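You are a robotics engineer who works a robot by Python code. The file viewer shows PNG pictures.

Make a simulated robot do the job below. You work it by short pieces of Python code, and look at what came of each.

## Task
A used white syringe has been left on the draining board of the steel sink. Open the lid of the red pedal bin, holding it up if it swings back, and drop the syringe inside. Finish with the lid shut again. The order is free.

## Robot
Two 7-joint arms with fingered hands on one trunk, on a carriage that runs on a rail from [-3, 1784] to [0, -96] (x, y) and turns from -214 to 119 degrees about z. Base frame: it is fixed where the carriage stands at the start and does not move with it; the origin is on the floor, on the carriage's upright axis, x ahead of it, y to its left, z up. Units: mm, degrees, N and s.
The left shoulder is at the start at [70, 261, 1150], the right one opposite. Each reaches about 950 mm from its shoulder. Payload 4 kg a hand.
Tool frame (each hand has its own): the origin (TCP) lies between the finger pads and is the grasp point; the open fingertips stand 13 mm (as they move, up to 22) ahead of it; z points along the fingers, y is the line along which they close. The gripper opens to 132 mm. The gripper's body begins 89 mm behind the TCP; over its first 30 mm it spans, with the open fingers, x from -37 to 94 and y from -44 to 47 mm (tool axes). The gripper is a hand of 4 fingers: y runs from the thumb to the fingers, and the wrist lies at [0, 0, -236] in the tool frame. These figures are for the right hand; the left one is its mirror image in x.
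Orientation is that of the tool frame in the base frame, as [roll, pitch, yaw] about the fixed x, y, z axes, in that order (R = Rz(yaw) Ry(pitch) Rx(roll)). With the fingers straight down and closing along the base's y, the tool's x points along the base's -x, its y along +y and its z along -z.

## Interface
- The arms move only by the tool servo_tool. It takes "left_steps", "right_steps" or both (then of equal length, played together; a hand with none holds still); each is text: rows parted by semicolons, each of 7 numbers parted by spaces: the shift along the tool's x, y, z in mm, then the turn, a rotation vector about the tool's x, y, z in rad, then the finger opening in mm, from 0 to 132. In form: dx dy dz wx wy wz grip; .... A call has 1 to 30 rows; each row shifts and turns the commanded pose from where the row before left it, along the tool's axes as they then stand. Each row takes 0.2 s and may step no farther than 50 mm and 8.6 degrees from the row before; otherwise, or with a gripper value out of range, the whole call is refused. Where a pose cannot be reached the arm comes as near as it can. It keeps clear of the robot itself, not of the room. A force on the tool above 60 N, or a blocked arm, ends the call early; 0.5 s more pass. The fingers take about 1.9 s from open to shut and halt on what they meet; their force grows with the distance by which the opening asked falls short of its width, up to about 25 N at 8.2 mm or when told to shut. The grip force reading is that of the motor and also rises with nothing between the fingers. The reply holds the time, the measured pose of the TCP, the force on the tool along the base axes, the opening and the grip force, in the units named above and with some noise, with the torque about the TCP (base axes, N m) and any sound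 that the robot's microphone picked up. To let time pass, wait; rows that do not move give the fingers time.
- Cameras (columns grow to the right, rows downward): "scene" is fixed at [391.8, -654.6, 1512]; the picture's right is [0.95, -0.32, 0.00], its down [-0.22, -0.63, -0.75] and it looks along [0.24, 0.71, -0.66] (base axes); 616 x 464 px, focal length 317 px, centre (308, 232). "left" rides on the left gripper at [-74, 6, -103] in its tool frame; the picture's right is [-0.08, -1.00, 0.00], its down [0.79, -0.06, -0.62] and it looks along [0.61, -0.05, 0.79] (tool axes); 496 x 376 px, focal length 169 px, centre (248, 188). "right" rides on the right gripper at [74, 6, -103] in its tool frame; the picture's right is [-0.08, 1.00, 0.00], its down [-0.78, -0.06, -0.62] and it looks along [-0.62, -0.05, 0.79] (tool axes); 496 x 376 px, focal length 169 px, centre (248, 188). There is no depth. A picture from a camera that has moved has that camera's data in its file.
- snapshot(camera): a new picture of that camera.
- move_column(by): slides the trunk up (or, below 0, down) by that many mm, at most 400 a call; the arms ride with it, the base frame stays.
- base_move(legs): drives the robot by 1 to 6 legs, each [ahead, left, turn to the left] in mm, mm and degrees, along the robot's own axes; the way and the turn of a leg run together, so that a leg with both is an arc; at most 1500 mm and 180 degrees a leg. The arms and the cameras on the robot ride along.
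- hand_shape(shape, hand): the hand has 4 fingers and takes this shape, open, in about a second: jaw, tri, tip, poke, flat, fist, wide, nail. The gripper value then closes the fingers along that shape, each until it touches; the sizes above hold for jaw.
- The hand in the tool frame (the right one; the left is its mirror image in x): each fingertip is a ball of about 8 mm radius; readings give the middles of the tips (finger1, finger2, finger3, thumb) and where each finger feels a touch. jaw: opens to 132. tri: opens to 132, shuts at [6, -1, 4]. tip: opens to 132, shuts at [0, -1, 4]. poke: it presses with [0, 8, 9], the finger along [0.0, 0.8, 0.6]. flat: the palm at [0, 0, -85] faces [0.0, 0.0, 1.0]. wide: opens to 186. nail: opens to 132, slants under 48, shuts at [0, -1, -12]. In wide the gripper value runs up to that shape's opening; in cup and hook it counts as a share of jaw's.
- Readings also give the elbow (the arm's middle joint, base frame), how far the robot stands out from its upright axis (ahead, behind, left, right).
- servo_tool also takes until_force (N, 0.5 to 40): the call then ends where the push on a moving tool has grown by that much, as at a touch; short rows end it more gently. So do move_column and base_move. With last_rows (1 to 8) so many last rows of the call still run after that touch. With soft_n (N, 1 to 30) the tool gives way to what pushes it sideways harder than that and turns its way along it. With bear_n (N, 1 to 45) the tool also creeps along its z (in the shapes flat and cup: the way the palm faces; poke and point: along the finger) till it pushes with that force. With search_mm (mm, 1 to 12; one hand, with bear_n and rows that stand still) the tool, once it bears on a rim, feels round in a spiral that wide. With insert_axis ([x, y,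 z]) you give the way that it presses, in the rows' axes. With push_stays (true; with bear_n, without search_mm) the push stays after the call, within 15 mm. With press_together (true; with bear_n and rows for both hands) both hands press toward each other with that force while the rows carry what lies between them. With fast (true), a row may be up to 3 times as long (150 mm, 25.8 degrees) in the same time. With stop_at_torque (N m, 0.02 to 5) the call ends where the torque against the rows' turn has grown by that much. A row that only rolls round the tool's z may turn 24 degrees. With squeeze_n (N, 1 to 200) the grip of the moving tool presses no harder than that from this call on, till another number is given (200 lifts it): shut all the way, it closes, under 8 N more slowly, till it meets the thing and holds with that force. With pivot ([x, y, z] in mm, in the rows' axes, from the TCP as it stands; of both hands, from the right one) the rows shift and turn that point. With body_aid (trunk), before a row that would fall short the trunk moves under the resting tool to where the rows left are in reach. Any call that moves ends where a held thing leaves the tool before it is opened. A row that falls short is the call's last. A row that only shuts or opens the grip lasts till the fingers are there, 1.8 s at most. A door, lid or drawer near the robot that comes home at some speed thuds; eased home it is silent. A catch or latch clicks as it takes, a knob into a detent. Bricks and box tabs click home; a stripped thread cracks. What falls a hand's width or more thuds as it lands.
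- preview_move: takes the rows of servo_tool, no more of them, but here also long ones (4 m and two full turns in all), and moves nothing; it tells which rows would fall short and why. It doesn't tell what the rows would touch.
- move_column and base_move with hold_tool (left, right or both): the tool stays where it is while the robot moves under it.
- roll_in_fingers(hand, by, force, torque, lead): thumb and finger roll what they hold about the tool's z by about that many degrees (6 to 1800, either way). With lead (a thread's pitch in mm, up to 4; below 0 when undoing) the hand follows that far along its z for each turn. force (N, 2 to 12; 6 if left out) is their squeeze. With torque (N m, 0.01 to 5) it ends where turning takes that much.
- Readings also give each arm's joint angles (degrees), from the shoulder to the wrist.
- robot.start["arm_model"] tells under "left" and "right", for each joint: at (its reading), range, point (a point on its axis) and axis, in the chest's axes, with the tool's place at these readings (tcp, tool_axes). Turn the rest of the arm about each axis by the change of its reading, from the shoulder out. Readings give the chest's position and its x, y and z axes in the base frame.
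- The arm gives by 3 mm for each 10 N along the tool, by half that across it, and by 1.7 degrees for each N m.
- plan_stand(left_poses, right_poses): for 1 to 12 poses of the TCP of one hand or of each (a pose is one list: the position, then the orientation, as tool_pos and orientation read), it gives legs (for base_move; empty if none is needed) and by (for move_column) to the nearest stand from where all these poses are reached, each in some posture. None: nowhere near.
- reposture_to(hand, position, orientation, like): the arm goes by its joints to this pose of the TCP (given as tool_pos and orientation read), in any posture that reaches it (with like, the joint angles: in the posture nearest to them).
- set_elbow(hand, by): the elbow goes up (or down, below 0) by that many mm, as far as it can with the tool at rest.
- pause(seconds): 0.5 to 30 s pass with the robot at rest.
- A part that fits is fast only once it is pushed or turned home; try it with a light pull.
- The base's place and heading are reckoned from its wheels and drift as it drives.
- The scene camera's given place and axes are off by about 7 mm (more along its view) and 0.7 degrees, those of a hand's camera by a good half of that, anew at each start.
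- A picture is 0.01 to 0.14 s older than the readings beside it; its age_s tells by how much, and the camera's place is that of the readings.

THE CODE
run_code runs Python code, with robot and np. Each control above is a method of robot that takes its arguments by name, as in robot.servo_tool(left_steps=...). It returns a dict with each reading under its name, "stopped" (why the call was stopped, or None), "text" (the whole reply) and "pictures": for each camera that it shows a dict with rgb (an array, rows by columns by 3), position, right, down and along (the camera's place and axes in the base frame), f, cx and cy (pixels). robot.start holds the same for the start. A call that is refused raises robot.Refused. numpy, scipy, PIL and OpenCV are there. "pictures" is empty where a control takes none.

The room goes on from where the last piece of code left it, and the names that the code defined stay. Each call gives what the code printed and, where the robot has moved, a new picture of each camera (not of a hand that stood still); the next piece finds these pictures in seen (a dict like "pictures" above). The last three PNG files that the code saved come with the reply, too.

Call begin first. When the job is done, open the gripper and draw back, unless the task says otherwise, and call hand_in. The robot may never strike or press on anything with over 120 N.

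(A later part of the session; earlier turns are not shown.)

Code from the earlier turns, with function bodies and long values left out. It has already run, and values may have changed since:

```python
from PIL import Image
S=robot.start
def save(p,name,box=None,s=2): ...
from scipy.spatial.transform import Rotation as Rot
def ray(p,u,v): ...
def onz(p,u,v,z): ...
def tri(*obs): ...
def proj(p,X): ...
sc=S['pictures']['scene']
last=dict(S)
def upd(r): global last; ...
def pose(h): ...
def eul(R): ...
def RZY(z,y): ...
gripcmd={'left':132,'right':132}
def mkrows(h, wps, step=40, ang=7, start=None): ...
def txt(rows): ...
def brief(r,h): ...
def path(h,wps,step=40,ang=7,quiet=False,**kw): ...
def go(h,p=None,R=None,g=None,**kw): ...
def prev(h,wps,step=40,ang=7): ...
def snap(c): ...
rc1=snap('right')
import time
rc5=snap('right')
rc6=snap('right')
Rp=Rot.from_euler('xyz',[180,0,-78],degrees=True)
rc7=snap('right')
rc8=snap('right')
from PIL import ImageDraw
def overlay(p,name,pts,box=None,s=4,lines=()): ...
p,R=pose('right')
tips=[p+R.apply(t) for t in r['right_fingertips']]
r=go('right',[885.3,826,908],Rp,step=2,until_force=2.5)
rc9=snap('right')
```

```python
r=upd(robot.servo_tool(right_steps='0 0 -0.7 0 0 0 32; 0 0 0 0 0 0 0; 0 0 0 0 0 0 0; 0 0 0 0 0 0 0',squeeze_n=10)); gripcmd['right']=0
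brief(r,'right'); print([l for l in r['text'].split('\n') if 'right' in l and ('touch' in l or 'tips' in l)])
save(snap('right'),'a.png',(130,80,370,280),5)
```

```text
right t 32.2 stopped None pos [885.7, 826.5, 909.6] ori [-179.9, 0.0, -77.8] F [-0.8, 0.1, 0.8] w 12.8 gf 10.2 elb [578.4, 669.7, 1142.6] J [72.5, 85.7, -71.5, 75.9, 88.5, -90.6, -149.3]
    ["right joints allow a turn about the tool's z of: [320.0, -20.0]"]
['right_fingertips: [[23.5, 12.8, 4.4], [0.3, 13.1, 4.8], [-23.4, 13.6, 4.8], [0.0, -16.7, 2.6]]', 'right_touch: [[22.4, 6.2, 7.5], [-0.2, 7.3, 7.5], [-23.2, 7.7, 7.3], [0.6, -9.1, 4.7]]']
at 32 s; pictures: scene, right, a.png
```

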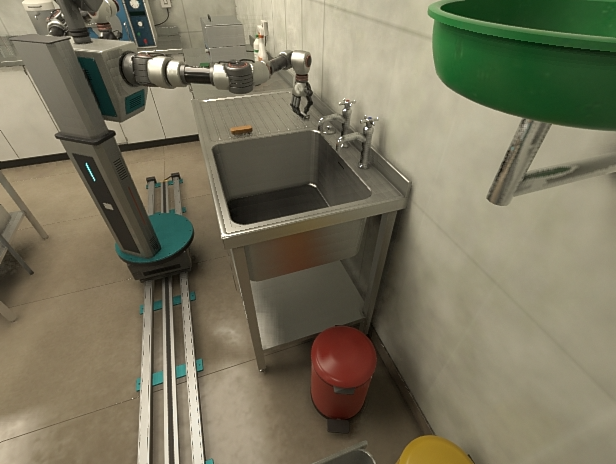

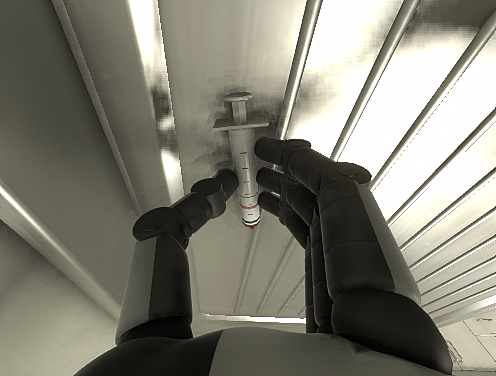

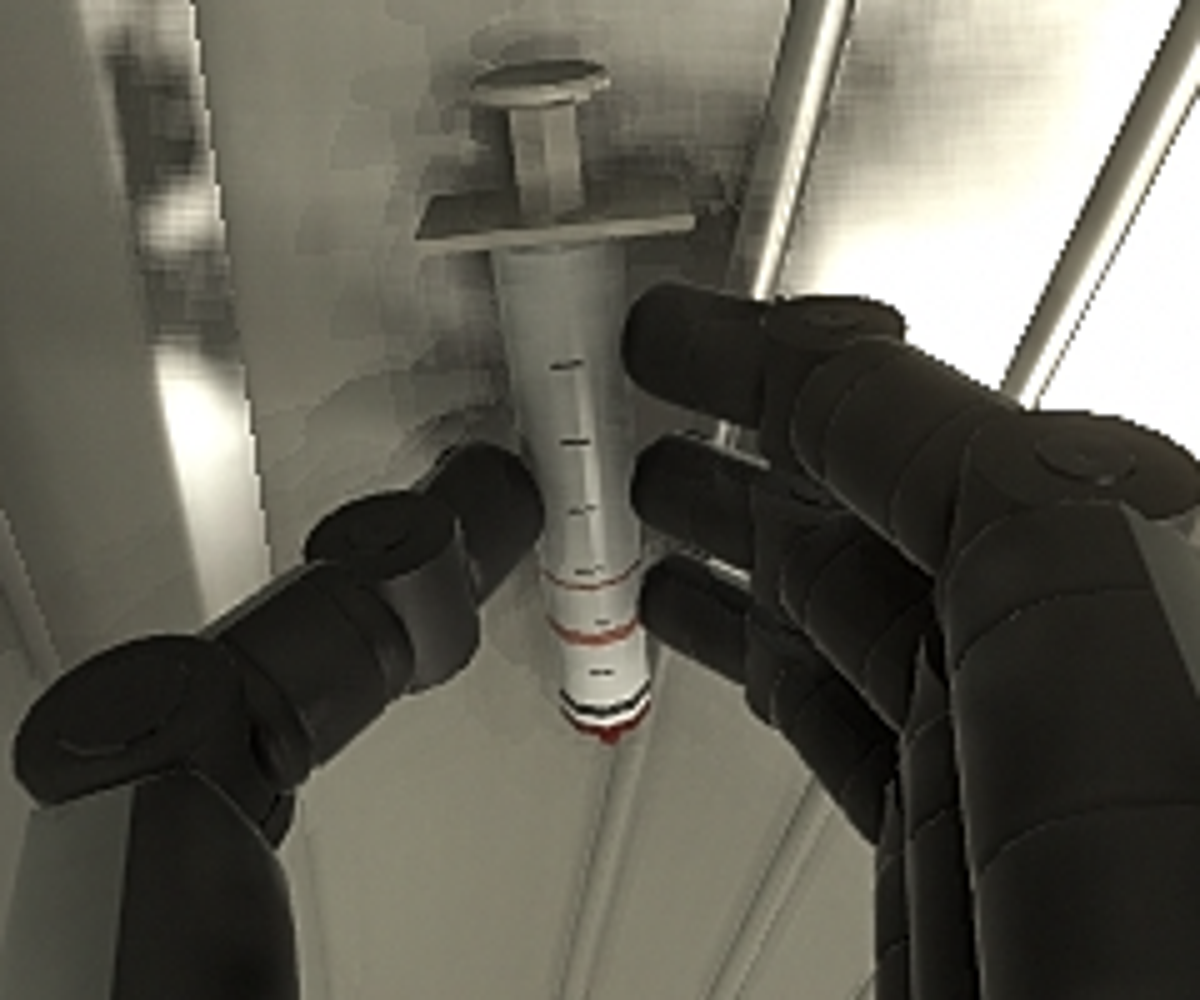

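```python
def touch(r,h): print('   w',r[h+'_grip_width'],'gf',r[h+'_gripper_force'],'tips',r.get(h+'_fingertips'),'touch',r.get(h+'_touch'))
r=upd(robot.servo_tool(right_steps='0 0 -4 0 0 0 0; 0 0 -4 0 0 0 0; 0 0 0 0 0 0 0')); brief(r,'right'); touch(r,'right')
for i in range(2):
    r=upd(robot.pause(seconds=4)); touch(r,'right')
save(snap('right'),'a.png',(130,80,370,280),5)
```

```text
right t 32.9 stopped None pos [883.3, 827.2, 918.4] ori [-179.9, 0.0, -77.8] F [0.7, -0.5, -0.4] w 12.7 gf 10.8 elb [575.8, 669.9, 1145.4] J [73.1, 85.8, -70.8, 76.3, 88.3, -91.8, -149.1]
    ["right joints allow a turn about the tool's z of: [320.0, -20.0]"]
   w 12.7 gf 10.8 tips [[23.5, 12.8, 4.4], [0.3, 13.1, 4.8], [-23.4, 13.6, 4.8], [0.0, -16.7, 2.6]] touch [[23.4, 7.3, 7.3], [-0.2, 7.3, 6.9], [-23.0, 7.2, 7.5], [-0.1, -10.0, 5.4]]
   w 12.7 gf 10.0 tips [[23.5, 12.8, 4.4], [0.3, 13.1, 4.8], [-23.4, 13.6, 4.8], [0.0, -16.7, 2.6]] touch [[22.3, 7.0, 6.9], [0.2, 7.8, 7.2], [-23.8, 6.8, 6.6], [-0.2, -10.1, 4.7]]
   w 12.7 gf 10.4 tips [[23.5, 12.8, 4.4], [0.3, 13.1, 4.8], [-23.4, 13.6, 4.8], [0.0, -16.7, 2.6]] touch [[23.2, 6.4, 6.4], [-0.4, 7.6, 7.4], [-23.1, 7.5, 7.2], [0.1, -9.9, 4.9]]
at 41 s; pictures: scene, right, a.png
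```

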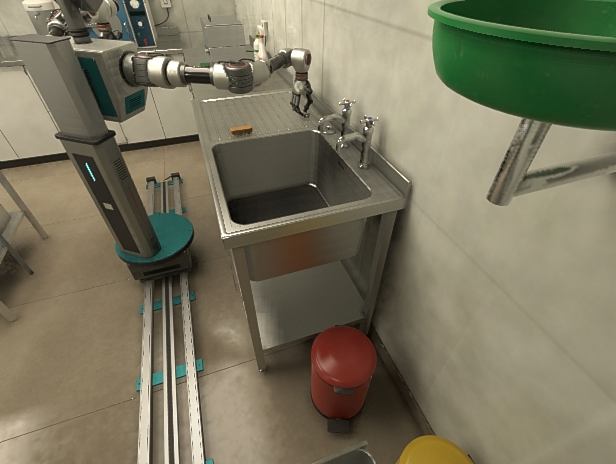

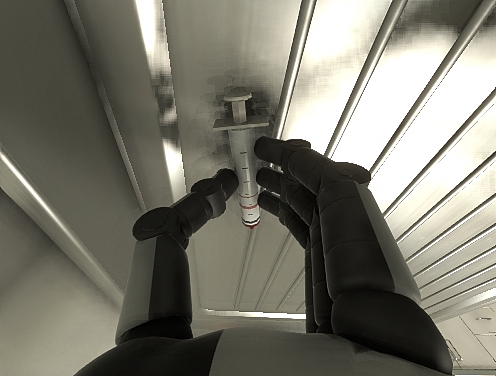

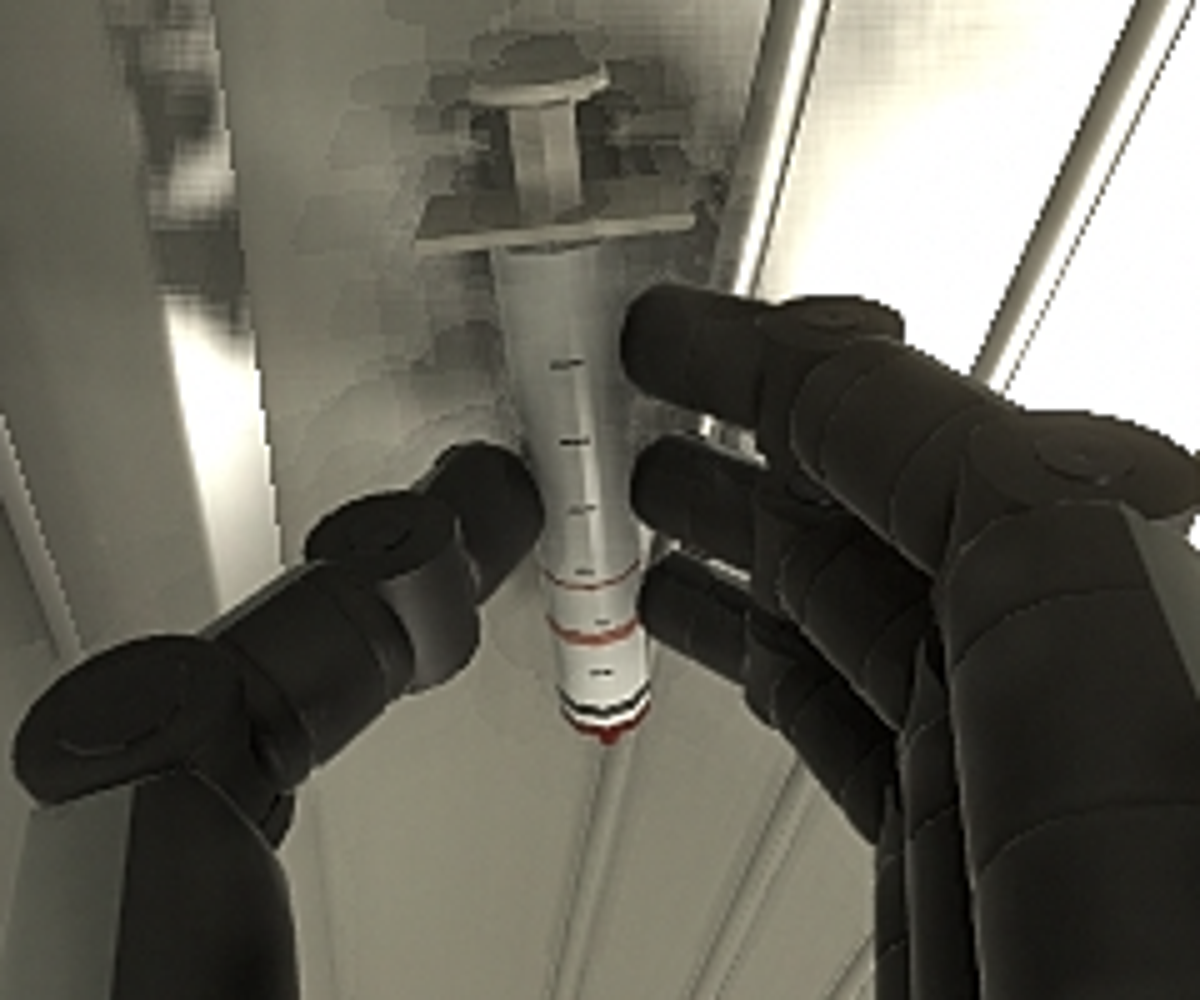

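```python
r=path('right',[([878,828,980],None,None)],step=15)
r=path('right',[([760,860,1050],Rot.from_euler('xyz',[180,0,-105],degrees=True),None),([580,1000,1060],Rot.from_euler('xyz',[180,0,-127],degrees=True),None)],step=25,ang=5)
touch(r,'right')
AM=S['arm_model']
def fk(h,q):
    m=AM[h]; Rm=np.eye(3); t=np.zeros(3); P=[]
    for i in range(7):
        pt=np.array(m['point'][i]); ax=np.array(m['axis'][i]); ax=ax/np.linalg.norm(ax)
        P.append(Rm@pt+t)
        a=np.radians(q[i]-m['at'][i]); K=np.array([[0,-ax[2],ax[1]],[ax[2],0,-ax[0]],[-ax[1],ax[0],0]])
        Ri=np.eye(3)+np.sin(a)*K+(1-np.cos(a))*K@K
        t=Rm@(pt-Ri@pt)+t; Rm=Rm@Ri
    return np.array(P),Rm@np.array(m['tcp'])+t,Rm@np.array(m['tool_axes']).T
def fkw(h,q,cp,hd):
    C=Rot.from_euler('z',hd,degrees=True).as_matrix(); P,t,Rm=fk(h,q)
    return P@C.T+cp,C@t+cp,C@Rm
P,t,Rm=fkw('right',last['right_joint angles'],np.array(last['chest position']),last['robot x, y, heading'][2])
print(P,t,eul(Rot.from_matrix(Rm)))
for h in ('left','right'):
    print(fk(h,[0,0,0,2,0,0,0])[:2])
```

```text
right t 42.4 stopped None pos [880.9, 828.4, 979.3] ori [179.9, -0.2, -78.3] F [0.3, 0.0, -0.3] w 12.3 gf 9.9 elb [579.1, 674.2, 1152.2] J [77.9, 85.1, -65.7, 76.4, 86.0, -101.7, -148.3]
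    ["right joints allow a turn about the tool's z of: [320.0, -20.0]"]
right t 46.1 stopped None pos [575.7, 997.8, 1062.1] ori [179.9, 0.0, -126.8] F [0.9, -0.4, 0.5] w 12.2 gf 10.5 elb [583.0, 681.7, 1166.4] J [82.8, 83.7, -52.4, 135.1, 112.0, -111.4, -35.0]
    ["right joints allow a turn about the tool's z of: [200.0, -130.0]"]
   w 12.2 gf 10.5 tips [[22.6, 12.2, 4.9], [0.4, 12.5, 5.3], [-22.8, 12.2, 4.7], [0.1, -17.4, 3.0]] touch [[23.0, 5.0, 7.6], [0.4, 6.2, 7.0], [-23.2, 5.6, 6.4], [0.1, -10.5, 6.5]]
[[ 191.3  893.2 1154.4]
 [ 249.5  849.  1154.4]
 [ 345.4  791.4 1152.9]
 [ 583.1  680.4 1165.2]
 [ 581.4  778.8 1214.9]
 [ 577.7  997.5 1297.6]
 [ 577.7  997.6 1242.6]] [ 577.7  998.2 1061.2] [179.89800575267108, 0.13349932298904071, -126.82646468527889]
(array([[  70. ,  187.9,    0. ],
       [  70. ,  261. ,    0. ],
       [  70. ,  261. , -111.8],
       [ 101.3,  261. , -372.6],
       [  73.7,  261. , -479.4],
       [  81.6,  325.7, -703.8],
       [  83.5,  325.7, -758.8]]), array([  89.8,  325.7, -940. ]))
(array([[  70. , -187.9,    0. ],
       [  70. , -261. ,    0. ],
       [  70. , -261. , -111.8],
       [ 101.3, -261. , -372.6],
       [  73.6, -260.9, -479.4],
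       [  81.5, -325.7, -703.9],
       [  83.4, -325.7, -758.9]]), array([  89.8, -325.7, -940.2]))
at 46 s; pictures: scene, right
```

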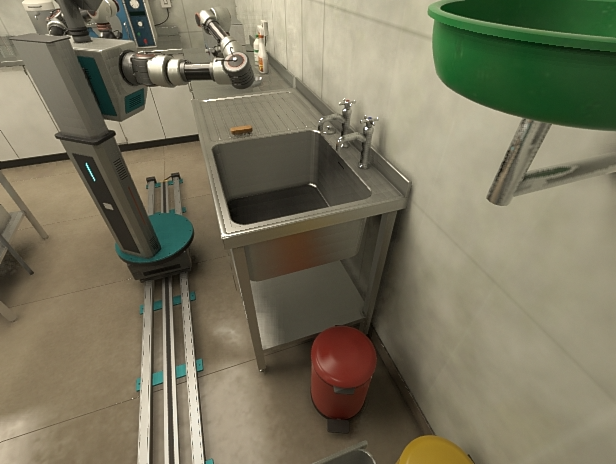

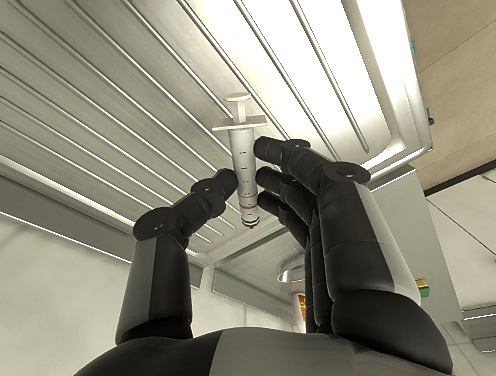

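```python
ref=snap('right')
r=go('right',[620,990,960],step=25); touch(r,'right')
for i in range(3):
    r=path('right',[([680,950,960],None,None),([620,990,990],None,None),([620,990,960],None,None)],step=35,quiet=True); touch(r,'right')
now=snap('right')
im=np.hstack([rc9['rgb'][80:240,190:300],ref['rgb'][80:240,190:300],now['rgb'][80:240,190:300]])
Image.fromarray(im.astype(np.uint8)).resize((330*5,160*5),Image.BICUBIC).save('a.png')
```

```text
right t 47.6 stopped None pos [622.2, 992.3, 959.5] ori [179.8, 0.0, -126.8] F [0.7, -0.2, -0.2] w 12.2 gf 10.3 elb [566.1, 650.5, 1157.3] J [69.5, 89.0, -61.2, 133.0, 95.6, -96.1, -46.2]
    ["right joints allow a turn about the tool's z of: [210.0, -120.0]"]
   w 12.2 gf 10.3 tips [[22.6, 12.2, 4.9], [0.4, 12.5, 5.3], [-22.8, 12.2, 4.7], [0.1, -17.4, 3.0]] touch [[23.2, 5.8, 6.8], [0.2, 6.3, 6.8], [-22.8, 6.1, 7.0], [0.0, -9.1, 6.6]]
   w 12.2 gf 10.0 tips [[22.6, 12.2, 4.9], [0.4, 12.5, 5.3], [-22.8, 12.2, 4.7], [0.1, -17.4, 3.0]] touch [[23.2, 5.9, 6.5], [0.1, 5.8, 7.5], [-22.9, 6.7, 6.9], [0.1, -10.0, 5.4]]
   w 12.2 gf 10.2 tips [[22.6, 12.2, 4.9], [0.4, 12.5, 5.3], [-22.8, 12.2, 4.7], [0.0, -16.1, 3.3]] touch [[22.8, 5.6, 7.0], [-0.3, 5.7, 6.6], [-22.7, 5.4, 7.0], [-0.1, -9.3, 5.7]]
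   w 12.2 gf 9.6 tips [[22.6, 12.2, 4.9], [0.4, 12.5, 5.3], [-22.8, 12.2, 4.7], [0.0, -16.1, 3.3]] touch [[23.6, 5.9, 6.5], [-0.6, 6.0, 6.8], [-23.3, 5.8, 7.7], [-0.4, -10.3, 6.2]]
at 53 s; pictures: scene, right, a.png
```

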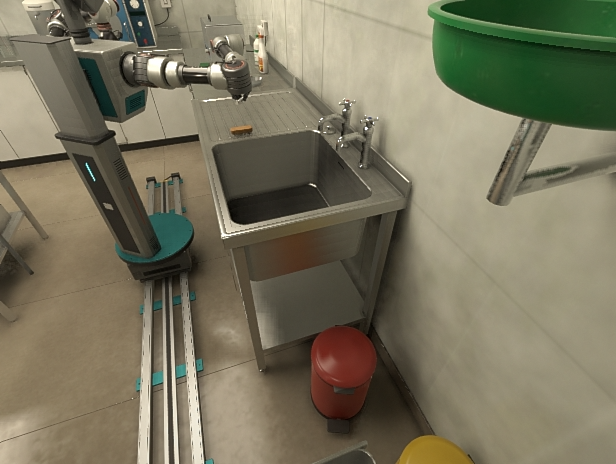

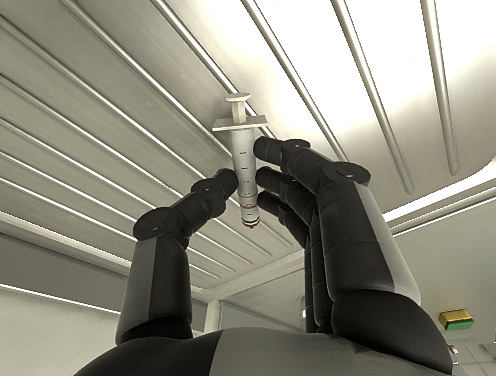

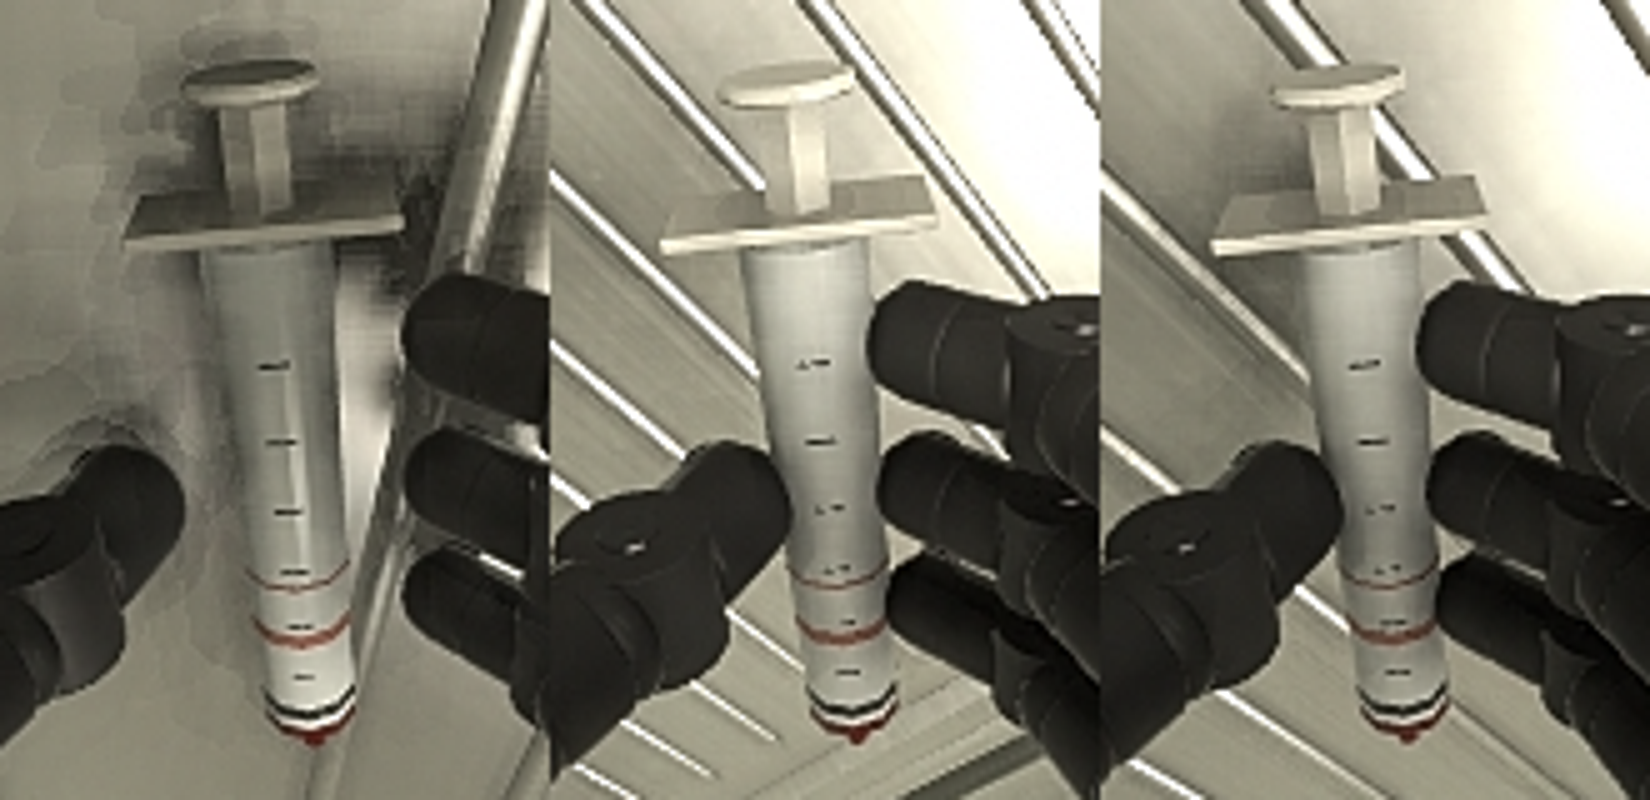

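```python
r=go('right',[560,1010,1060],step=25); touch(r,'right')
from scipy.optimize import least_squares
# lid rim points (pixel) in rc1, sc, rc
o1=[(225+x/10,85+y/10) for x,y in [(400,480),(500,400),(620,350),(740,338),(850,352),(1000,440),(1080,570),(1085,730),(960,950),(800,1050),(620,1082),(420,1040),(290,910),(262,780),(310,590)]]
o2=[(290+x/9,310+y/9) for x,y in [(230,550),(300,635),(390,682),(520,700),(620,680),(720,600),(778,450),(740,290),(620,175),(470,143),(330,175),(220,280),(190,400)]]
def res(x):
    out=[]
    for p,o in ((rc1,o1),(sc,o2)):
        for u,v in o: out.append(np.linalg.norm(onz(p,u,v,x[3])[:2]-x[:2])-x[2])
    return out
f=least_squares(res,[705,-140,125,375]); print(f.x,np.round(f.fun,0))
for z in (375,385):
  f=least_squares(lambda x:res(list(x)+[z]),[705,-140,125]); print(z,f.x)
```

```text
right t 54.4 stopped None pos [559.3, 1010.1, 1059.5] ori [179.8, 0.1, -126.8] F [-0.1, 0.1, 0.0] w 12.1 gf 10.3 elb [588.3, 698.6, 1157.4] J [75.3, 80.5, -43.5, 136.9, 112.8, -112.8, -30.2]
    ["right joints allow a turn about the tool's z of: [200.0, -140.0]"]
   w 12.1 gf 10.3 tips [[22.6, 12.2, 4.9], [0.4, 12.5, 5.3], [-22.8, 12.2, 4.7], [0.0, -16.1, 3.3]] touch [[22.5, 6.3, 6.0], [-0.3, 6.2, 6.6], [-23.1, 6.5, 6.5], [0.2, -10.5, 5.9]]
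[ 708.8 -144.2  122.8  372.6] [ 1.  3.  3.  1.  0. -2. -4. -4. -2. -1. -3.  0.  1.  0.  1.  0.  1. -1.
 -3. -2. -3. -0.  5.  7.  2.  1.  0. -0.]
375 [ 707.7 -145.   122.3]
385 [ 703.4 -148.5  120.5]
at 54 s; pictures: scene, right
```

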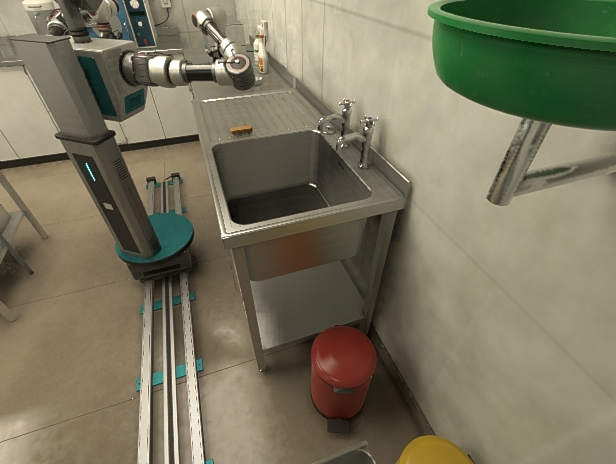

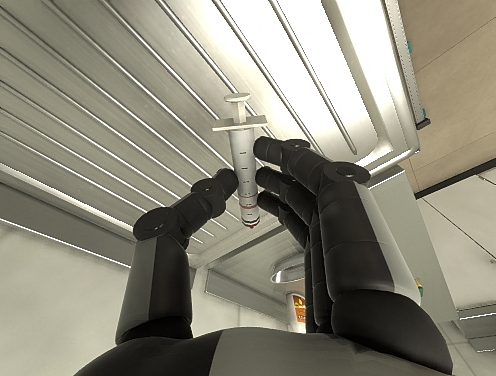

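```python
def boxd(X,lo,hi):
    d=np.maximum(np.maximum(np.array(lo)-X,X-np.array(hi)),0); o=np.linalg.norm(d,axis=1)
    ins=np.min(np.minimum(X-np.array(lo),np.array(hi)-X),axis=1)
    return np.where(o>0,o,-ins)
BOX={'sink':([372,52,-500],[1500,2500,908]),'trough':([-1500,-1500,630],[556,-524,862]),'wall':([998,-2000,-500],[2000,3000,3000]),'yellow':([700,-760,-500],[1000,-490,410]),'green':([600,-600,1220],[1100,-180,1500])}
def spheres(h,q,cp,hd):
    P,t,Rm=fkw(h,q,cp,hd); X=[];r=[]
    for s in np.linspace(0,1,6): X.append(P[1]+(P[3]-P[1])*s); r.append(75 if s<0.3 else 62)
    # forearm ends beside the wrist
    fa=P[4]-P[3]
    ax6=None
    m=AM[h]
    # axis of joint 6 in world
    Rq=np.eye(3)
    for i in range(5):
        a=np.array(m['axis'][i]);Rq=Rq@Rot.from_rotvec(a/np.linalg.norm(a)*np.radians(q[i]-m['at'][i])).as_matrix()
    C=Rot.from_euler('z',hd,degrees=True).as_matrix()
    a5=C@Rq@np.array(m['axis'][4]); e=P[4]+a5*((P[5]-P[4])@a5)
    X.append(P[4]); r.append(55)
    for s in (0.33,0.66): X.append(P[4]+(e-P[4])*s); r.append(48)
    X.append(e+(e-P[5])*0.3); r.append(55)
    X.append(P[5]); r.append(58)
    for z,rr in ((-170,45),(-115,52)): X.append(t+Rm@[0,0,z]); r.append(rr)
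    X.append(t+Rm@[74 if h=='right' else -74,6,-108]); r.append(25)
    return np.array(X),np.array(r),P,t,Rm
def clear(h,q,cp,hd):
    X,r,P,t,Rm=spheres(h,q,cp,hd)
    d={k:boxd(X,*b)-r for k,b in BOX.items()}
    C=Rot.from_euler('z',hd,degrees=True).as_matrix(); L=(X-cp)@C
    d['chest']=(boxd(L,[-110,-165,-200],[170,165,130])-r)[3:]
    d['column']=(boxd(L,[-220,-90,-1500],[-20,90,0])-r)[3:]
    return d,t,Rm,P
def ik(h,p,R,cp,hd,q0,want=70,wq=0.02,wc=0.3):
    rg=np.array(AM[h]['range']); lo=rg[:,0]+5; hi=rg[:,1]-5; Rt=R.as_matrix(); q0=np.clip(np.array(q0,float),lo+.1,hi-.1)
    def f(q):
        d,t,Rm,P=clear(h,q,cp,hd)
        c=np.concatenate([np.maximum(0,(want if k not in('chest','column') else 25)-v) for k,v in d.items()])
        return np.r_[(t-p)*3,Rot.from_matrix(Rt.T@Rm).as_rotvec()*900,c*wc,(q-q0)*wq]
    s=least_squares(f,q0,bounds=(lo,hi),max_nfev=40,xtol=1e-4,ftol=1e-4)
    d,t,Rm,P=clear(h,s.x,cp,hd)
    return s.x,np.linalg.norm(s.fun[:6])/3,{k:int(v.min()) for k,v in d.items() if v.min()<150},P[3]
cB=np.array([708,-145,376.]); nB=np.array([-0.36,-0.93,0]); nB/=np.linalg.norm(nB); ez=np.array([0,0,1.])
def lidpose(th,psi,pitch=0,follow=1.0,rad=264):
    ax=np.cross(nB,ez); H=cB-127*nB; Q=Rot.from_rotvec(ax*np.radians(th))
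    p=H+Q.apply(nB*rad)
    a=np.radians(psi); z=-ax*np.cos(a)-nB*np.sin(a)
    R0=RZY(z,ez)*Rot.from_euler('x',pitch,degrees=True)
    return p,Rot.from_rotvec(ax*np.radians(th*follow))*R0
print(np.cross(nB,ez),lidpose(0,30)[1].as_matrix().round(2),lidpose(60,30)[0])
t0=time.time()
for hd in (-15,-30,-45):
  for cz in (600,750,900):
    cp=np.array([0,-92,cz]); out=[]
    q=[20,10,-10,90,0,0,0]
    for th in (0,30,60):
        p,R=lidpose(th,45); q,e,c,el=ik('left',p,R,cp,hd,q); out.append((round(e),c))
    print(hd,cz,out,np.round(q))
print(time.time()-t0)
```

```text
[-0.9  0.4  0. ] [[-0.1  0.   1. ]
 [ 1.   0.   0.1]
 [ 0.   1.   0. ]] [ 706.2 -149.7  604.6]
-15 600 [(0, {'sink': 44, 'yellow': 127, 'chest': -16}), (0, {'sink': 26, 'trough': 141, 'chest': 7}), (12, {'sink': 13, 'chest': 29})] [  59.  -18.  -23.   92.  -30. -110.   80.]
-15 750 [(11, {'sink': 36, 'yellow': 137, 'chest': -4}), (0, {'sink': 49, 'chest': -27}), (0, {'sink': 33, 'chest': -11})] [ 39. -18. -24.  95. -36. -98.  83.]
-15 900 [(67, {'sink': 55, 'chest': -28}), (0, {'sink': 42, 'chest': -29}), (0, {'sink': 40, 'chest': -27})] [  23.  -15.   -9.  104.  146.   80. -109.]
-30 600 [(0, {'sink': 53, 'yellow': 127, 'chest': -10}), (0, {'sink': 54, 'trough': 123, 'chest': 0}), (7, {'sink': 48, 'chest': 29})] [  57.  -18.   -3.  103.  -48. -110.   62.]
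-30 750 [(0, {'sink': 53, 'yellow': 127, 'chest': -10}), (0, {'sink': 53, 'trough': 146, 'chest': -11}), (0, {'sink': 53, 'chest': -7})] [  35.  -14.   -9.  109.  -44. -100.   73.]
-30 900 [(22, {'sink': 73, 'yellow': 143, 'chest': -21}), (0, {'sink': 60, 'chest': -5}), (0, {'sink': 57, 'chest': -5})] [  17.  -11.    6.  119.  147.   83. -114.]
-45 600 [(0, {'sink': 53, 'yellow': 127, 'chest': 9}), (0, {'sink': 48, 'trough': 111, 'chest': 13}), (0, {'sink': 52, 'chest': 40})] [  62.  -18.   18.  115.  -63. -105.   42.]
-45 750 [(0, {'sink': 54, 'yellow': 127, 'chest': 11}), (0, {'sink': 53, 'trough': 137, 'chest': 10}), (0, {'sink': 48, 'chest': 11})] [  33.   -9.    7.  122.  -46. -103.   63.]
-45 900 [(0, {'sink': 50, 'yellow': 127, 'chest': 8}), (0, {'sink': 58, 'chest': 17, 'column': 143}), (0, {'sink': 56, 'chest': 15, 'column': 149})] [  11.   -7.   24.  131.  152.   86. -118.]
4.203089714050293
at 54 s; pictures: none, as the robot has not moved
```

```python
def armgap(ql,qr,cp,hd):
    X,r,*_=spheres('left',ql,cp,hd);Y,s,*_=spheres('right',qr,cp,hd)
    return (np.linalg.norm(X[:,None]-Y[None],axis=2)-r[:,None]-s[None]).min()
def dropR(az,el,roll=0):
    a,e=np.radians([az,el]); z=[np.cos(a)*np.cos(e),np.sin(a)*np.cos(e),-np.sin(e)]
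    return RZY(z,[-np.sin(a),np.cos(a),0])*Rot.from_euler('z',roll,degrees=True)
for hd in (-35,-45):
  for cz in (680,780,860):
    cp=np.array([0,-92,cz]); q=[33,-9,7,122,-46,-103,63]; print('---',hd,cz)
    for th in (0,35,70):
        p,R=lidpose(th,40); q,e,c,el=ik('left',p,R,cp,hd,q); print(' L',th,round(e),c,el,np.round(q))
    for az,elv in ((20,30),(35,30),(35,50)):
        qr,e,c,el=ik('right',np.array([690,-175,430]),dropR(az,elv),cp,hd,[40,20,-30,70,50,-40,-30])
        print(' R',az,elv,round(e),c,el,np.round(qr),'gap',round(armgap(q,qr,cp,hd)))
```

```text
--- -35 680
 L 0 0 {'sink': 60, 'yellow': 139, 'chest': -1} [292.9 -50.9 341.1] [ 19.  -7. -29.  70. -86. -84.  90.]
 L 35 0 {'sink': 54, 'trough': 141, 'chest': -4} [331.7 -91.1 372.7] [ 29.  -9. -23. 102. -60. -95.  74.]
 L 70 0 {'sink': 55, 'chest': 21} [ 386.7 -177.1  478.6] [  51.  -18.   12.  118.  -43. -105.   55.]
 R 20 30 0 {'trough': 81, 'chest': 24} [ 218.1 -429.8  489.3] [ 57. -12. -79.  75.  20. -45. -51.] gap -47
 R 35 30 0 {'trough': 70, 'chest': 33} [ 219.8 -445.2  499.7] [ 59. -11. -74.  74.  45. -40. -79.] gap -51
 R 35 50 0 {'trough': 57, 'chest': 36} [ 260.2 -416.7  577.7] [ 72. -18. -78.  63.  61. -57. -81.] gap -50
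--- -35 780
 L 0 0 {'sink': 60, 'yellow': 139, 'chest': -2} [296.7 -54.7 443.6] [ 20.  -7. -31.  52. -87. -84. 108.]
 L 35 0 {'sink': 60, 'chest': -1} [293.2 -50.6 441.1] [ 19.  -7. -23.  97. -62. -86.  87.]
 L 70 0 {'sink': 56, 'chest': -2} [ 345.1 -111.2  491. ] [ 33. -13.   7. 122. -34. -98.  67.]
 R 20 30 0 {'trough': 64, 'chest': 12} [ 203.4 -413.9  561.6] [ 52. -13. -87.  64.  13. -32. -44.] gap -9
 R 35 30 0 {'trough': 64, 'chest': 12} [ 202.7 -414.2  560.7] [ 51. -13. -75.  63.  44. -31. -89.] gap -6
 R 35 50 4 {'trough': 48, 'chest': 33} [ 256.5 -413.5  663.6] [ 71. -18. -95.  57.  67. -41. -79.] gap -19
--- -35 860
 L 0 0 {'sink': 54, 'yellow': 139, 'chest': -4} [327.  -85.7 547.9] [ 29.  -7. -52.  27. -67. -89. 127.]
 L 35 0 {'sink': 63, 'chest': 4} [273.1 -26.6 508.3] [ 14.  -6. -23.  89. -64. -79.  98.]
 L 70 0 {'sink': 58, 'chest': -1} [302.6 -58.1 526.7] [ 21. -10.   4. 120. -30. -88.  76.]
 R 20 30 0 {'trough': 60, 'chest': 17} [ 231.7 -401.3  681.9] [  62.  -18. -121.   41.  -19.  -12.   23.] gap 66
 R 35 30 0 {'trough': 58, 'chest': 11} [ 216.9 -403.4  657.8] [ 55. -16. -96.  49.  55. -12. -84.] gap 49
 R 35 50 19 {'trough': 59, 'chest': 21} [ 241.  -402.8  700.4] [ 63. -18. -98.  52.  63. -34. -81.] gap 12
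--- -45 680
 L 0 0 {'sink': 56, 'yellow': 139, 'chest': 13} [284.  -58.  323.5] [ 12.  -4. -17.  81. -90. -82.  87.]
 L 35 0 {'sink': 49, 'trough': 135, 'chest': 9} [ 333.1 -114.4  355.7] [ 25.  -5. -13. 112. -62. -95.  69.]
 L 70 0 {'sink': 52, 'chest': 35} [ 388.2 -253.8  512.9] [  58.  -18.   28.  125.  -50. -102.   40.]
 R 20 30 24 {'trough': 40, 'chest': 31} [ 194.9 -451.6  556.9] [ 70. -18. -99.  71.  26. -31. -35.] gap -72
 R 35 30 19 {'trough': 29, 'chest': 34} [ 198.3 -454.6  569.8] [ 72. -18. -95.  68.  57. -24. -72.] gap -55
 R 35 50 59 {'trough': 1, 'chest': 41} [ 206.6 -463.   614.4] [ 79. -18. -94.  72.  69. -42. -74.] gap -91
--- -45 780
 L 0 0 {'sink': 56, 'yellow': 139, 'chest': 13} [283.5 -57.3 423.2] [ 12.  -4. -16.  63. -93. -81. 104.]
 L 35 0 {'sink': 55, 'chest': 12} [290.  -65.1 426.5] [ 13.  -5. -13. 106. -63. -85.  83.]
 L 70 0 {'sink': 48, 'chest': 10} [ 356.6 -159.6  490.7] [  34.  -10.   20.  129.  -34. -100.   59.]
 R 20 30 35 {'trough': 39, 'chest': 12} [ 172.1 -429.   593.2] [  58.  -18. -101.   62.   15.  -24.  -35.] gap -20
 R 35 30 33 {'trough': 27, 'chest': 18} [ 179.8 -436.4  611.2] [ 61. -18. -97.  61.  53. -18. -77.] gap -27
 R 35 50 67 {'trough': 13, 'chest': 28} [ 191.8 -448.3  645.7] [ 68. -18. -96.  67.  60. -38. -77.] gap -43
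--- -45 860
 L 0 0 {'sink': 54, 'yellow': 139, 'chest': 10} [299.7 -78.2 512.4] [ 16.  -5. -17.  43. -94. -83. 120.]
 L 35 0 {'sink': 58, 'chest': 17, 'column': 143} [268.8 -35.5 496.1] [  8.  -4. -12.  98. -65. -78.  95.]
 L 70 0 {'sink': 52, 'chest': 11} [309.8 -86.  517.4] [ 18.  -7.  16. 128. -28. -90.  71.]
 R 20 30 53 {'trough': 53, 'chest': -4} [ 151.5 -408.5  634.4] [  50.  -18. -101.   54.    6.  -17.  -32.] gap 40
 R 35 30 51 {'trough': 43, 'chest': 3} [ 161.7 -418.2  652. ] [ 54. -18. -98.  56.  53. -14. -84.] gap 20
 R 35 50 80 {'trough': 30, 'chest': 15} [ 175.3 -431.9  680.3] [ 59. -18. -98.  62.  55. -33. -80.] gap 8
at 54 s; pictures: none, as the robot has not moved
```

```python
for hd in (-15,-25,-35):
  for cz in (780,860,940):
    cp=np.array([0,-92,cz]); q=[80,10,-110,90,-60,50,0]; print('---',hd,cz)
    for th in (0,35,70):
        p,_=lidpose(th,0); R=dropR(-15,50,-90); q,e,c,el=ik('left',p,R,cp,hd,q,wq=0.1); print(' L',th,round(e),c,el,np.round(q))
    for az,elv in ((25,30),):
        qr,e,c,el=ik('right',np.array([685,-180,430]),dropR(az,elv),cp,hd,[40,20,-30,70,50,-40,-30])
        print(' R',az,elv,round(e),c,el,np.round(qr),'gap',round(armgap(q,qr,cp,hd)))
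print(R.as_matrix().round(2))
```

```text
--- -15 780
 L 0 2 {'sink': -21, 'chest': 65} [466.1 -28.8 813.7] [  99.   -9. -142.   70. -114.   41.  106.]
 L 35 2 {'sink': -58, 'chest': 68} [452.7  33.  944.6] [ 120.   -1. -142.   85. -100.   38.   95.]
 L 70 3 {'sink': -32, 'chest': 114} [443.3 170.5 989.9] [ 130.   20. -142.   92.  -93.   38.   74.]
 R 25 30 0 {'trough': 69, 'chest': 39} [ 206.1 -419.4  473.3] [ 32.   4. -54.  89.  10. -47. -69.] gap 161
--- -15 860
 L 0 1 {'sink': -18, 'chest': 62} [462.  -34.7 818. ] [  87.  -10. -142.   60. -121.   40.  106.]
 L 35 2 {'sink': -25, 'chest': 75} [472.3  17.8 963.5] [ 110.   -2. -142.   81. -111.   39.  104.]
 L 70 2 {'sink': -9, 'chest': 117} [ 469.7  152.7 1026.6] [ 121.   18. -142.   92. -106.   37.   86.]
 R 25 30 0 {'trough': 69, 'chest': 29} [ 189.3 -402.7  540.1] [ 28.   2. -54.  77.   6. -35. -70.] gap 162
--- -15 940
 L 0 1 {'sink': -5, 'chest': 47} [437.  -41.3 817.1] [  74.  -12. -142.   44. -124.   36.  102.]
 L 35 1 {'sink': -2, 'chest': 79} [482.2   7.3 974.4] [  99.   -3. -142.   75. -120.   40.  108.]
 L 70 1 {'sink': 8, 'chest': 119} [ 491.3  133.3 1053.6] [ 112.   16. -142.   89. -119.   36.   96.]
 R 25 30 0 {'trough': 69, 'chest': 23} [ 194.9 -393.1  622.4] [ 29.   1. -60.  60.  -1. -19. -59.] gap 162
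--- -25 780
 L 0 2 {'sink': -30, 'chest': 93} [509.6 -42.1 827.8] [ 101.    3. -142.   83. -123.   46.  116.]
 L 35 2 {'sink': -57, 'chest': 104} [497.3  37.2 950.5] [ 121.   13. -142.   96. -110.   45.  104.]
 L 70 4 {'sink': -48} [481.5 196.3 976.2] [ 133.   36. -142.  102. -103.   47.   79.]
 R 25 30 0 {'trough': 67, 'chest': 22} [ 199.9 -420.9  506.1] [ 40.  -3. -66.  78.  14. -41. -66.] gap 162
--- -25 860
 L 0 1 {'sink': -24, 'chest': 90} [507.2 -52.4 835.6] [  90.    1. -142.   73. -129.   45.  118.]
 L 35 2 {'sink': -43, 'chest': 108} [516.6  15.8 971.5] [ 111.   11. -142.   93. -120.   46.  112.]
 L 70 3 {'sink': -18} [ 507.6  174.6 1017.3] [ 124.   35. -142.  102. -115.   45.   90.]
 R 25 30 0 {'trough': 64, 'chest': 12} [ 191.9 -406.8  576.4] [ 38.  -4. -70.  65.  10. -28. -62.] gap 162
--- -25 940
 L 0 1 {'sink': -18, 'chest': 78} [488.4 -60.7 840.4] [  78.   -1. -142.   60. -134.   42.  117.]
 L 35 1 {'sink': -2, 'chest': 110} [526.2  -1.4 984.9] [ 101.   10. -142.   87. -129.   46.  117.]
 L 70 2 {'sink': 2} [ 529.4  149.4 1050. ] [ 114.   32. -142.  100. -127.   44.  101.]
 R 25 30 0 {'trough': 72, 'chest': 6} [ 216.  -389.3  675.9] [ 43.  -8. -86.  35. -43.  -2.   5.] gap 161
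--- -35 780
 L 0 2 {'sink': -25, 'chest': 126} [552.  -52.7 832.3] [ 102.   17. -142.   94. -130.   53.  123.]
 L 35 3 {'sink': -70, 'chest': 146} [542.4  46.1 941.4] [ 123.   29. -142.  106. -117.   54.  108.]
 L 70 5 {'sink': -82} [516.5 223.7 934.4] [ 138.   55. -142.  111. -110.   59.   79.]
 R 25 30 0 {'trough': 62, 'chest': 11} [ 195.  -418.6  552.1] [ 50. -12. -81.  66.  21. -32. -60.] gap 160
--- -35 860
 L 0 1 {'sink': -20, 'chest': 121} [548.7 -69.5 844.3] [  91.   14. -142.   85. -136.   51.  127.]
 L 35 2 {'sink': -43, 'chest': 147} [559.6  18.2 967. ] [ 112.   27. -142.  103. -127.   54.  116.]
 L 70 4 {'sink': -39} [538.1 203.3 984. ] [ 128.   54. -142.  112. -121.   55.   89.]
 R 25 30 0 {'trough': 56, 'chest': 8} [ 204.3 -405.3  640.2] [  52.  -14. -100.   49.    9.  -13.  -33.] gap 161
--- -35 940
 L 0 1 {'sink': -11, 'chest': 109} [531.6 -82.8 853.9] [  80.   11. -142.   72. -141.   48.  128.]
 L 35 1 {'sink': -7, 'chest': 144} [567.5  -6.5 985.7] [ 102.   24. -142.   97. -136.   53.  122.]
 L 70 2 {'sink': -13} [ 558.3  173.9 1028.8] [ 116.   51. -142.  109. -133.   52.  100.]
 R 25 30 21 {'trough': 100, 'chest': -20} [ 182.8 -361.8  687.4] [ 43. -18. -92.  36.  12.  -6. -49.] gap 160
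[[-0.3 -0.7  0.6]
 [-1.   0.2 -0.2]
 [-0.  -0.6 -0.8]]
at 54 s; pictures: none, as the robot has not moved
```

```python
t0=time.time(); RES=[]
for hd in (-25,-32,-40):
  for cz in (820,880,940):
    cp=np.array([0,-92,cz])
    qr,er,cr,elr=ik('right',np.array([680,-190,440]),dropR(30,28),cp,hd,[40,0,-70,60,20,-30,-60],want=90)
    for az,elv in ((-15,30),(5,30),(-15,50),(5,50),(25,40)):
        q=[20,-7,-23,80,-60,-80,90]; o=[]
        for th in (0,35,68):
            p,_=lidpose(th,0); R=dropR(az,elv,90); q,e,c,el=ik('left',p,R,cp,hd,q,want=90,wq=0.1); o.append((round(e),c['sink'],c.get('chest'),int(q[1]),int(q[5])))
        print(hd,cz,az,elv,o,'gap',round(armgap(q,qr,cp,hd)),'R',round(er),cr)
print(time.time()-t0)
```

```text
-25 820 -15 30 [(0, 79, 0, -6, -50), (0, 73, -10, -9, -68), (0, 60, -27, -15, -80)] gap 45 R 0 {'trough': 81, 'chest': 4}
-25 820 5 30 [(0, 74, -19, -11, -67), (0, 73, -23, -12, -78), (0, 67, -28, -15, -81)] gap 8 R 0 {'trough': 81, 'chest': 4}
-25 820 -15 50 [(0, 71, -18, -11, -70), (0, 67, -29, -15, -91), (0, 51, -10, -17, -103)] gap 21 R 0 {'trough': 81, 'chest': 4}
-25 820 5 50 [(0, 70, -27, -13, -78), (0, 67, -30, -16, -95), (0, 53, -10, -17, -102)] gap 4 R 0 {'trough': 81, 'chest': 4}
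-25 820 25 40 [(0, 67, -30, -15, -86), (0, 67, -28, -17, -97), (0, 58, -17, -17, -97)] gap -15 R 0 {'trough': 81, 'chest': 4}
-25 880 -15 30 [(0, 80, 0, -7, -41), (0, 79, -2, -7, -59), (1, 60, -19, -13, -71)] gap 67 R 0 {'trough': 81, 'chest': 0}
-25 880 5 30 [(0, 73, -20, -11, -60), (0, 73, -16, -10, -72), (0, 70, -19, -12, -74)] gap 25 R 0 {'trough': 81, 'chest': 0}
-25 880 -15 50 [(0, 71, -15, -11, -61), (0, 70, -23, -13, -83), (0, 62, -25, -17, -95)] gap 45 R 0 {'trough': 81, 'chest': 0}
-25 880 5 50 [(0, 70, -26, -13, -70), (0, 68, -29, -14, -88), (0, 64, -26, -17, -94)] gap 30 R 0 {'trough': 81, 'chest': 0}
-25 880 25 40 [(0, 68, -29, -15, -79), (0, 67, -30, -15, -92), (0, 68, -30, -17, -90)] gap 10 R 0 {'trough': 81, 'chest': 0}
-25 940 -15 30 [(0, 78, -6, -8, -32), (0, 74, 2, -6, -51), (1, 59, -15, -12, -61)] gap 83 R 0 {'trough': 78, 'chest': -1}
-25 940 5 30 [(0, 72, -25, -12, -54), (0, 74, -11, -9, -66), (0, 75, -12, -11, -66)] gap 36 R 0 {'trough': 78, 'chest': -1}
-25 940 -15 50 [(0, 70, -16, -11, -51), (0, 70, -16, -11, -74), (0, 66, -27, -16, -87)] gap 79 R 0 {'trough': 78, 'chest': -1}
-25 940 5 50 [(0, 69, -27, -13, -60), (0, 70, -24, -13, -80), (0, 66, -28, -16, -87)] gap 64 R 0 {'trough': 78, 'chest': -1}
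-25 940 25 40 [(0, 68, -23, -17, -70), (0, 67, -30, -14, -86), (0, 67, -28, -15, -85)] gap 34 R 0 {'trough': 78, 'chest': -1}
-32 820 -15 30 [(0, 82, 10, -5, -50), (0, 80, -3, -8, -69), (0, 60, -17, -13, -82)] gap 38 R 0 {'trough': 76, 'chest': -3}
-32 820 5 30 [(0, 80, -8, -9, -67), (0, 77, -14, -10, -79), (0, 69, -19, -13, -82)] gap 0 R 0 {'trough': 76, 'chest': -3}
-32 820 -15 50 [(0, 78, -9, -10, -72), (0, 68, -19, -13, -94), (0, 62, -6, -17, -104)] gap 4 R 0 {'trough': 76, 'chest': -3}
-32 820 5 50 [(0, 74, -16, -11, -80), (0, 66, -20, -13, -97), (0, 64, -9, -17, -101)] gap -12 R 0 {'trough': 76, 'chest': -3}
-32 820 25 40 [(0, 68, -21, -12, -87), (0, 66, -21, -13, -99), (0, 69, -19, -17, -95)] gap -30 R 0 {'trough': 76, 'chest': -3}
-32 880 -15 30 [(0, 84, 9, -5, -42), (0, 83, 6, -6, -60), (0, 60, -11, -12, -72)] gap 61 R 0 {'trough': 76, 'chest': -8}
-32 880 5 30 [(0, 79, -9, -9, -60), (0, 80, -7, -9, -72), (0, 75, -12, -11, -74)] gap 24 R 0 {'trough': 76, 'chest': -8}
-32 880 -15 50 [(0, 79, -6, -9, -62), (0, 74, -15, -11, -85), (0, 69, -22, -17, -96)] gap 30 R 0 {'trough': 76, 'chest': -8}
-32 880 5 50 [(0, 75, -15, -11, -71), (0, 71, -18, -12, -90), (0, 67, -22, -16, -95)] gap 16 R 0 {'trough': 76, 'chest': -8}
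-32 880 25 40 [(0, 67, -21, -12, -80), (0, 68, -20, -12, -93), (0, 66, -21, -14, -91)] gap 1 R 0 {'trough': 76, 'chest': -8}
-32 940 -15 30 [(0, 82, 5, -6, -33), (0, 78, 10, -5, -51), (1, 60, -7, -11, -62)] gap 112 R 0 {'trough': 86, 'chest': -8}
-32 940 5 30 [(0, 77, -12, -10, -54), (0, 81, -2, -8, -66), (0, 82, -4, -9, -67)] gap 56 R 0 {'trough': 86, 'chest': -8}
-32 940 -15 50 [(0, 78, -6, -9, -52), (0, 78, -9, -10, -76), (0, 68, -17, -14, -89)] gap 94 R 0 {'trough': 86, 'chest': -8}
-32 940 5 50 [(0, 75, -15, -11, -62), (0, 75, -15, -11, -82), (0, 68, -18, -14, -89)] gap 79 R 0 {'trough': 86, 'chest': -8}
-32 940 25 40 [(0, 66, -21, -13, -73), (0, 71, -19, -12, -86), (0, 69, -18, -13, -85)] gap 60 R 0 {'trough': 86, 'chest': -8}
-40 820 -15 30 [(0, 74, 15, -4, -50), (0, 71, 3, -7, -70), (0, 60, -8, -12, -85)] gap 22 R 0 {'trough': 78, 'chest': -8}
-40 820 5 30 [(0, 70, 1, -7, -66), (0, 68, -5, -9, -79), (0, 62, -9, -11, -83)] gap -10 R 0 {'trough': 78, 'chest': -8}
-40 820 -15 50 [(0, 69, 0, -8, -73), (0, 62, -9, -11, -96), (0, 54, 2, -17, -104)] gap -8 R 0 {'trough': 78, 'chest': -8}
-40 820 5 50 [(0, 66, -7, -9, -80), (0, 60, -10, -11, -99), (0, 56, -4, -17, -100)] gap -23 R 0 {'trough': 78, 'chest': -8}
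-40 820 25 40 [(0, 63, -10, -10, -87), (0, 60, -10, -10, -99), (0, 57, -10, -15, -95)] gap -46 R 0 {'trough': 78, 'chest': -8}
-40 880 -15 30 [(0, 74, 16, -4, -42), (0, 74, 12, -5, -61), (0, 60, -2, -10, -74)] gap 73 R 9 {'trough': 65, 'chest': -1}
-40 880 5 30 [(0, 70, 1, -7, -60), (0, 70, 0, -8, -72), (0, 67, -4, -10, -75)] gap 36 R 9 {'trough': 65, 'chest': -1}
-40 880 -15 50 [(0, 70, 2, -8, -64), (0, 66, -6, -10, -86), (0, 58, -12, -15, -98)] gap 37 R 9 {'trough': 65, 'chest': -1}
-40 880 5 50 [(0, 67, -5, -9, -72), (0, 64, -8, -10, -91), (0, 58, -10, -13, -97)] gap 22 R 9 {'trough': 65, 'chest': -1}
-40 880 25 40 [(0, 63, -10, -10, -80), (0, 63, -10, -10, -93), (0, 59, -10, -12, -92)] gap 2 R 9 {'trough': 65, 'chest': -1}
-40 940 -15 30 [(0, 74, 13, -5, -33), (0, 76, 15, -5, -51), (0, 60, 0, -10, -63)] gap 80 R 32 {'trough': 77, 'chest': -12}
-40 940 5 30 [(0, 69, 0, -8, -54), (0, 72, 5, -7, -66), (0, 71, 4, -8, -68)] gap 39 R 32 {'trough': 77, 'chest': -12}
-40 940 -15 50 [(0, 70, 2, -8, -54), (0, 69, 0, -9, -77), (0, 61, -7, -12, -91)] gap 49 R 32 {'trough': 77, 'chest': -12}
-40 940 5 50 [(0, 67, -5, -9, -63), (0, 67, -6, -10, -82), (0, 62, -8, -12, -90)] gap 33 R 32 {'trough': 77, 'chest': -12}
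-40 940 25 40 [(0, 62, -10, -10, -73), (0, 65, -8, -10, -86), (0, 63, -8, -11, -86)] gap 15 R 32 {'trough': 77, 'chest': -12}
21.99607491493225
at 54 s; pictures: none, as the robot has not moved
```

```python
HD=-30; CP=np.array([0,-92,930.])
pRs=np.array([440,-375,560.]); RRs=dropR(12,25)
pLs=np.array([540,-215,560.]); RLs=dropR(-15,35,90)
qRs,e,c,el=ik('right',pRs,RRs,CP,HD,[20,0,-50,90,10,-30,-60],want=100); print(np.round(qRs),e,c,el)
qLs,e,c,el=ik('left',pLs,RLs,CP,HD,[10,-7,-23,90,-60,-60,90],want=90); print(np.round(qLs),e,c,el)
print('gap',armgap(qLs,qRs,CP,HD))
for cz in (1440,1300,1200,1100,1000,930):
    cp=np.array([0,-92,cz])
    print(cz,[{k:int(v.min()) for k,v in clear(h,q,cp,HD)[0].items() if v.min()<150} for h,q in (('left',qLs),('right',qRs))])
for y in (950,500,200):
    cp=np.array([0,y,1440])
    print(y,[{k:int(v.min()) for k,v in clear(h,q,cp,HD)[0].items() if v.min()<200} for h,q in (('left',qLs),('right',qRs))])
print(last['left_joint angles'],last['right_joint angles'])
```

```text
[  -7.    1.  -27.  124.   15.  -54. -108.] 1.185915018761092 {'trough': 47, 'chest': 31, 'column': 114} [ -82.4 -335.   556.7]
[ -4.  -0. -35. 117. -43. -74.  46.] 0.0009999967640288757 {'sink': 107, 'chest': 25, 'column': 111} [177.7  83.  556.7]
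gap 42.927996853453834
1440 [{'green': 120, 'chest': 25, 'column': 111}, {'chest': 31, 'column': 114}]
1300 [{'sink': 110, 'chest': 25, 'column': 111}, {'trough': 112, 'chest': 31, 'column': 114}]
1200 [{'sink': 107, 'chest': 25, 'column': 111}, {'trough': 67, 'chest': 31, 'column': 114}]
1100 [{'sink': 107, 'chest': 25, 'column': 111}, {'trough': 47, 'chest': 31, 'column': 114}]
1000 [{'sink': 107, 'chest': 25, 'column': 111}, {'trough': 47, 'chest': 31, 'column': 114}]
930 [{'sink': 107, 'chest': 25, 'column': 111}, {'trough': 47, 'chest': 31, 'column': 114}]
950 [{'sink': 171, 'chest': 25, 'column': 111}, {'sink': 127, 'chest': 31, 'column': 114}]
500 [{'sink': 171, 'chest': 25, 'column': 111}, {'sink': 127, 'chest': 31, 'column': 114}]
200 [{'sink': 171, 'chest': 25, 'column': 111}, {'sink': 192, 'chest': 31, 'column': 114}]
[103.3, 38.2, -74.3, 127.1, -66.7, 102.2, 2.9] [75.3, 80.5, -43.5, 136.9, 112.8, -112.8, -30.2]
at 54 s; pictures: none, as the robot has not moved
```

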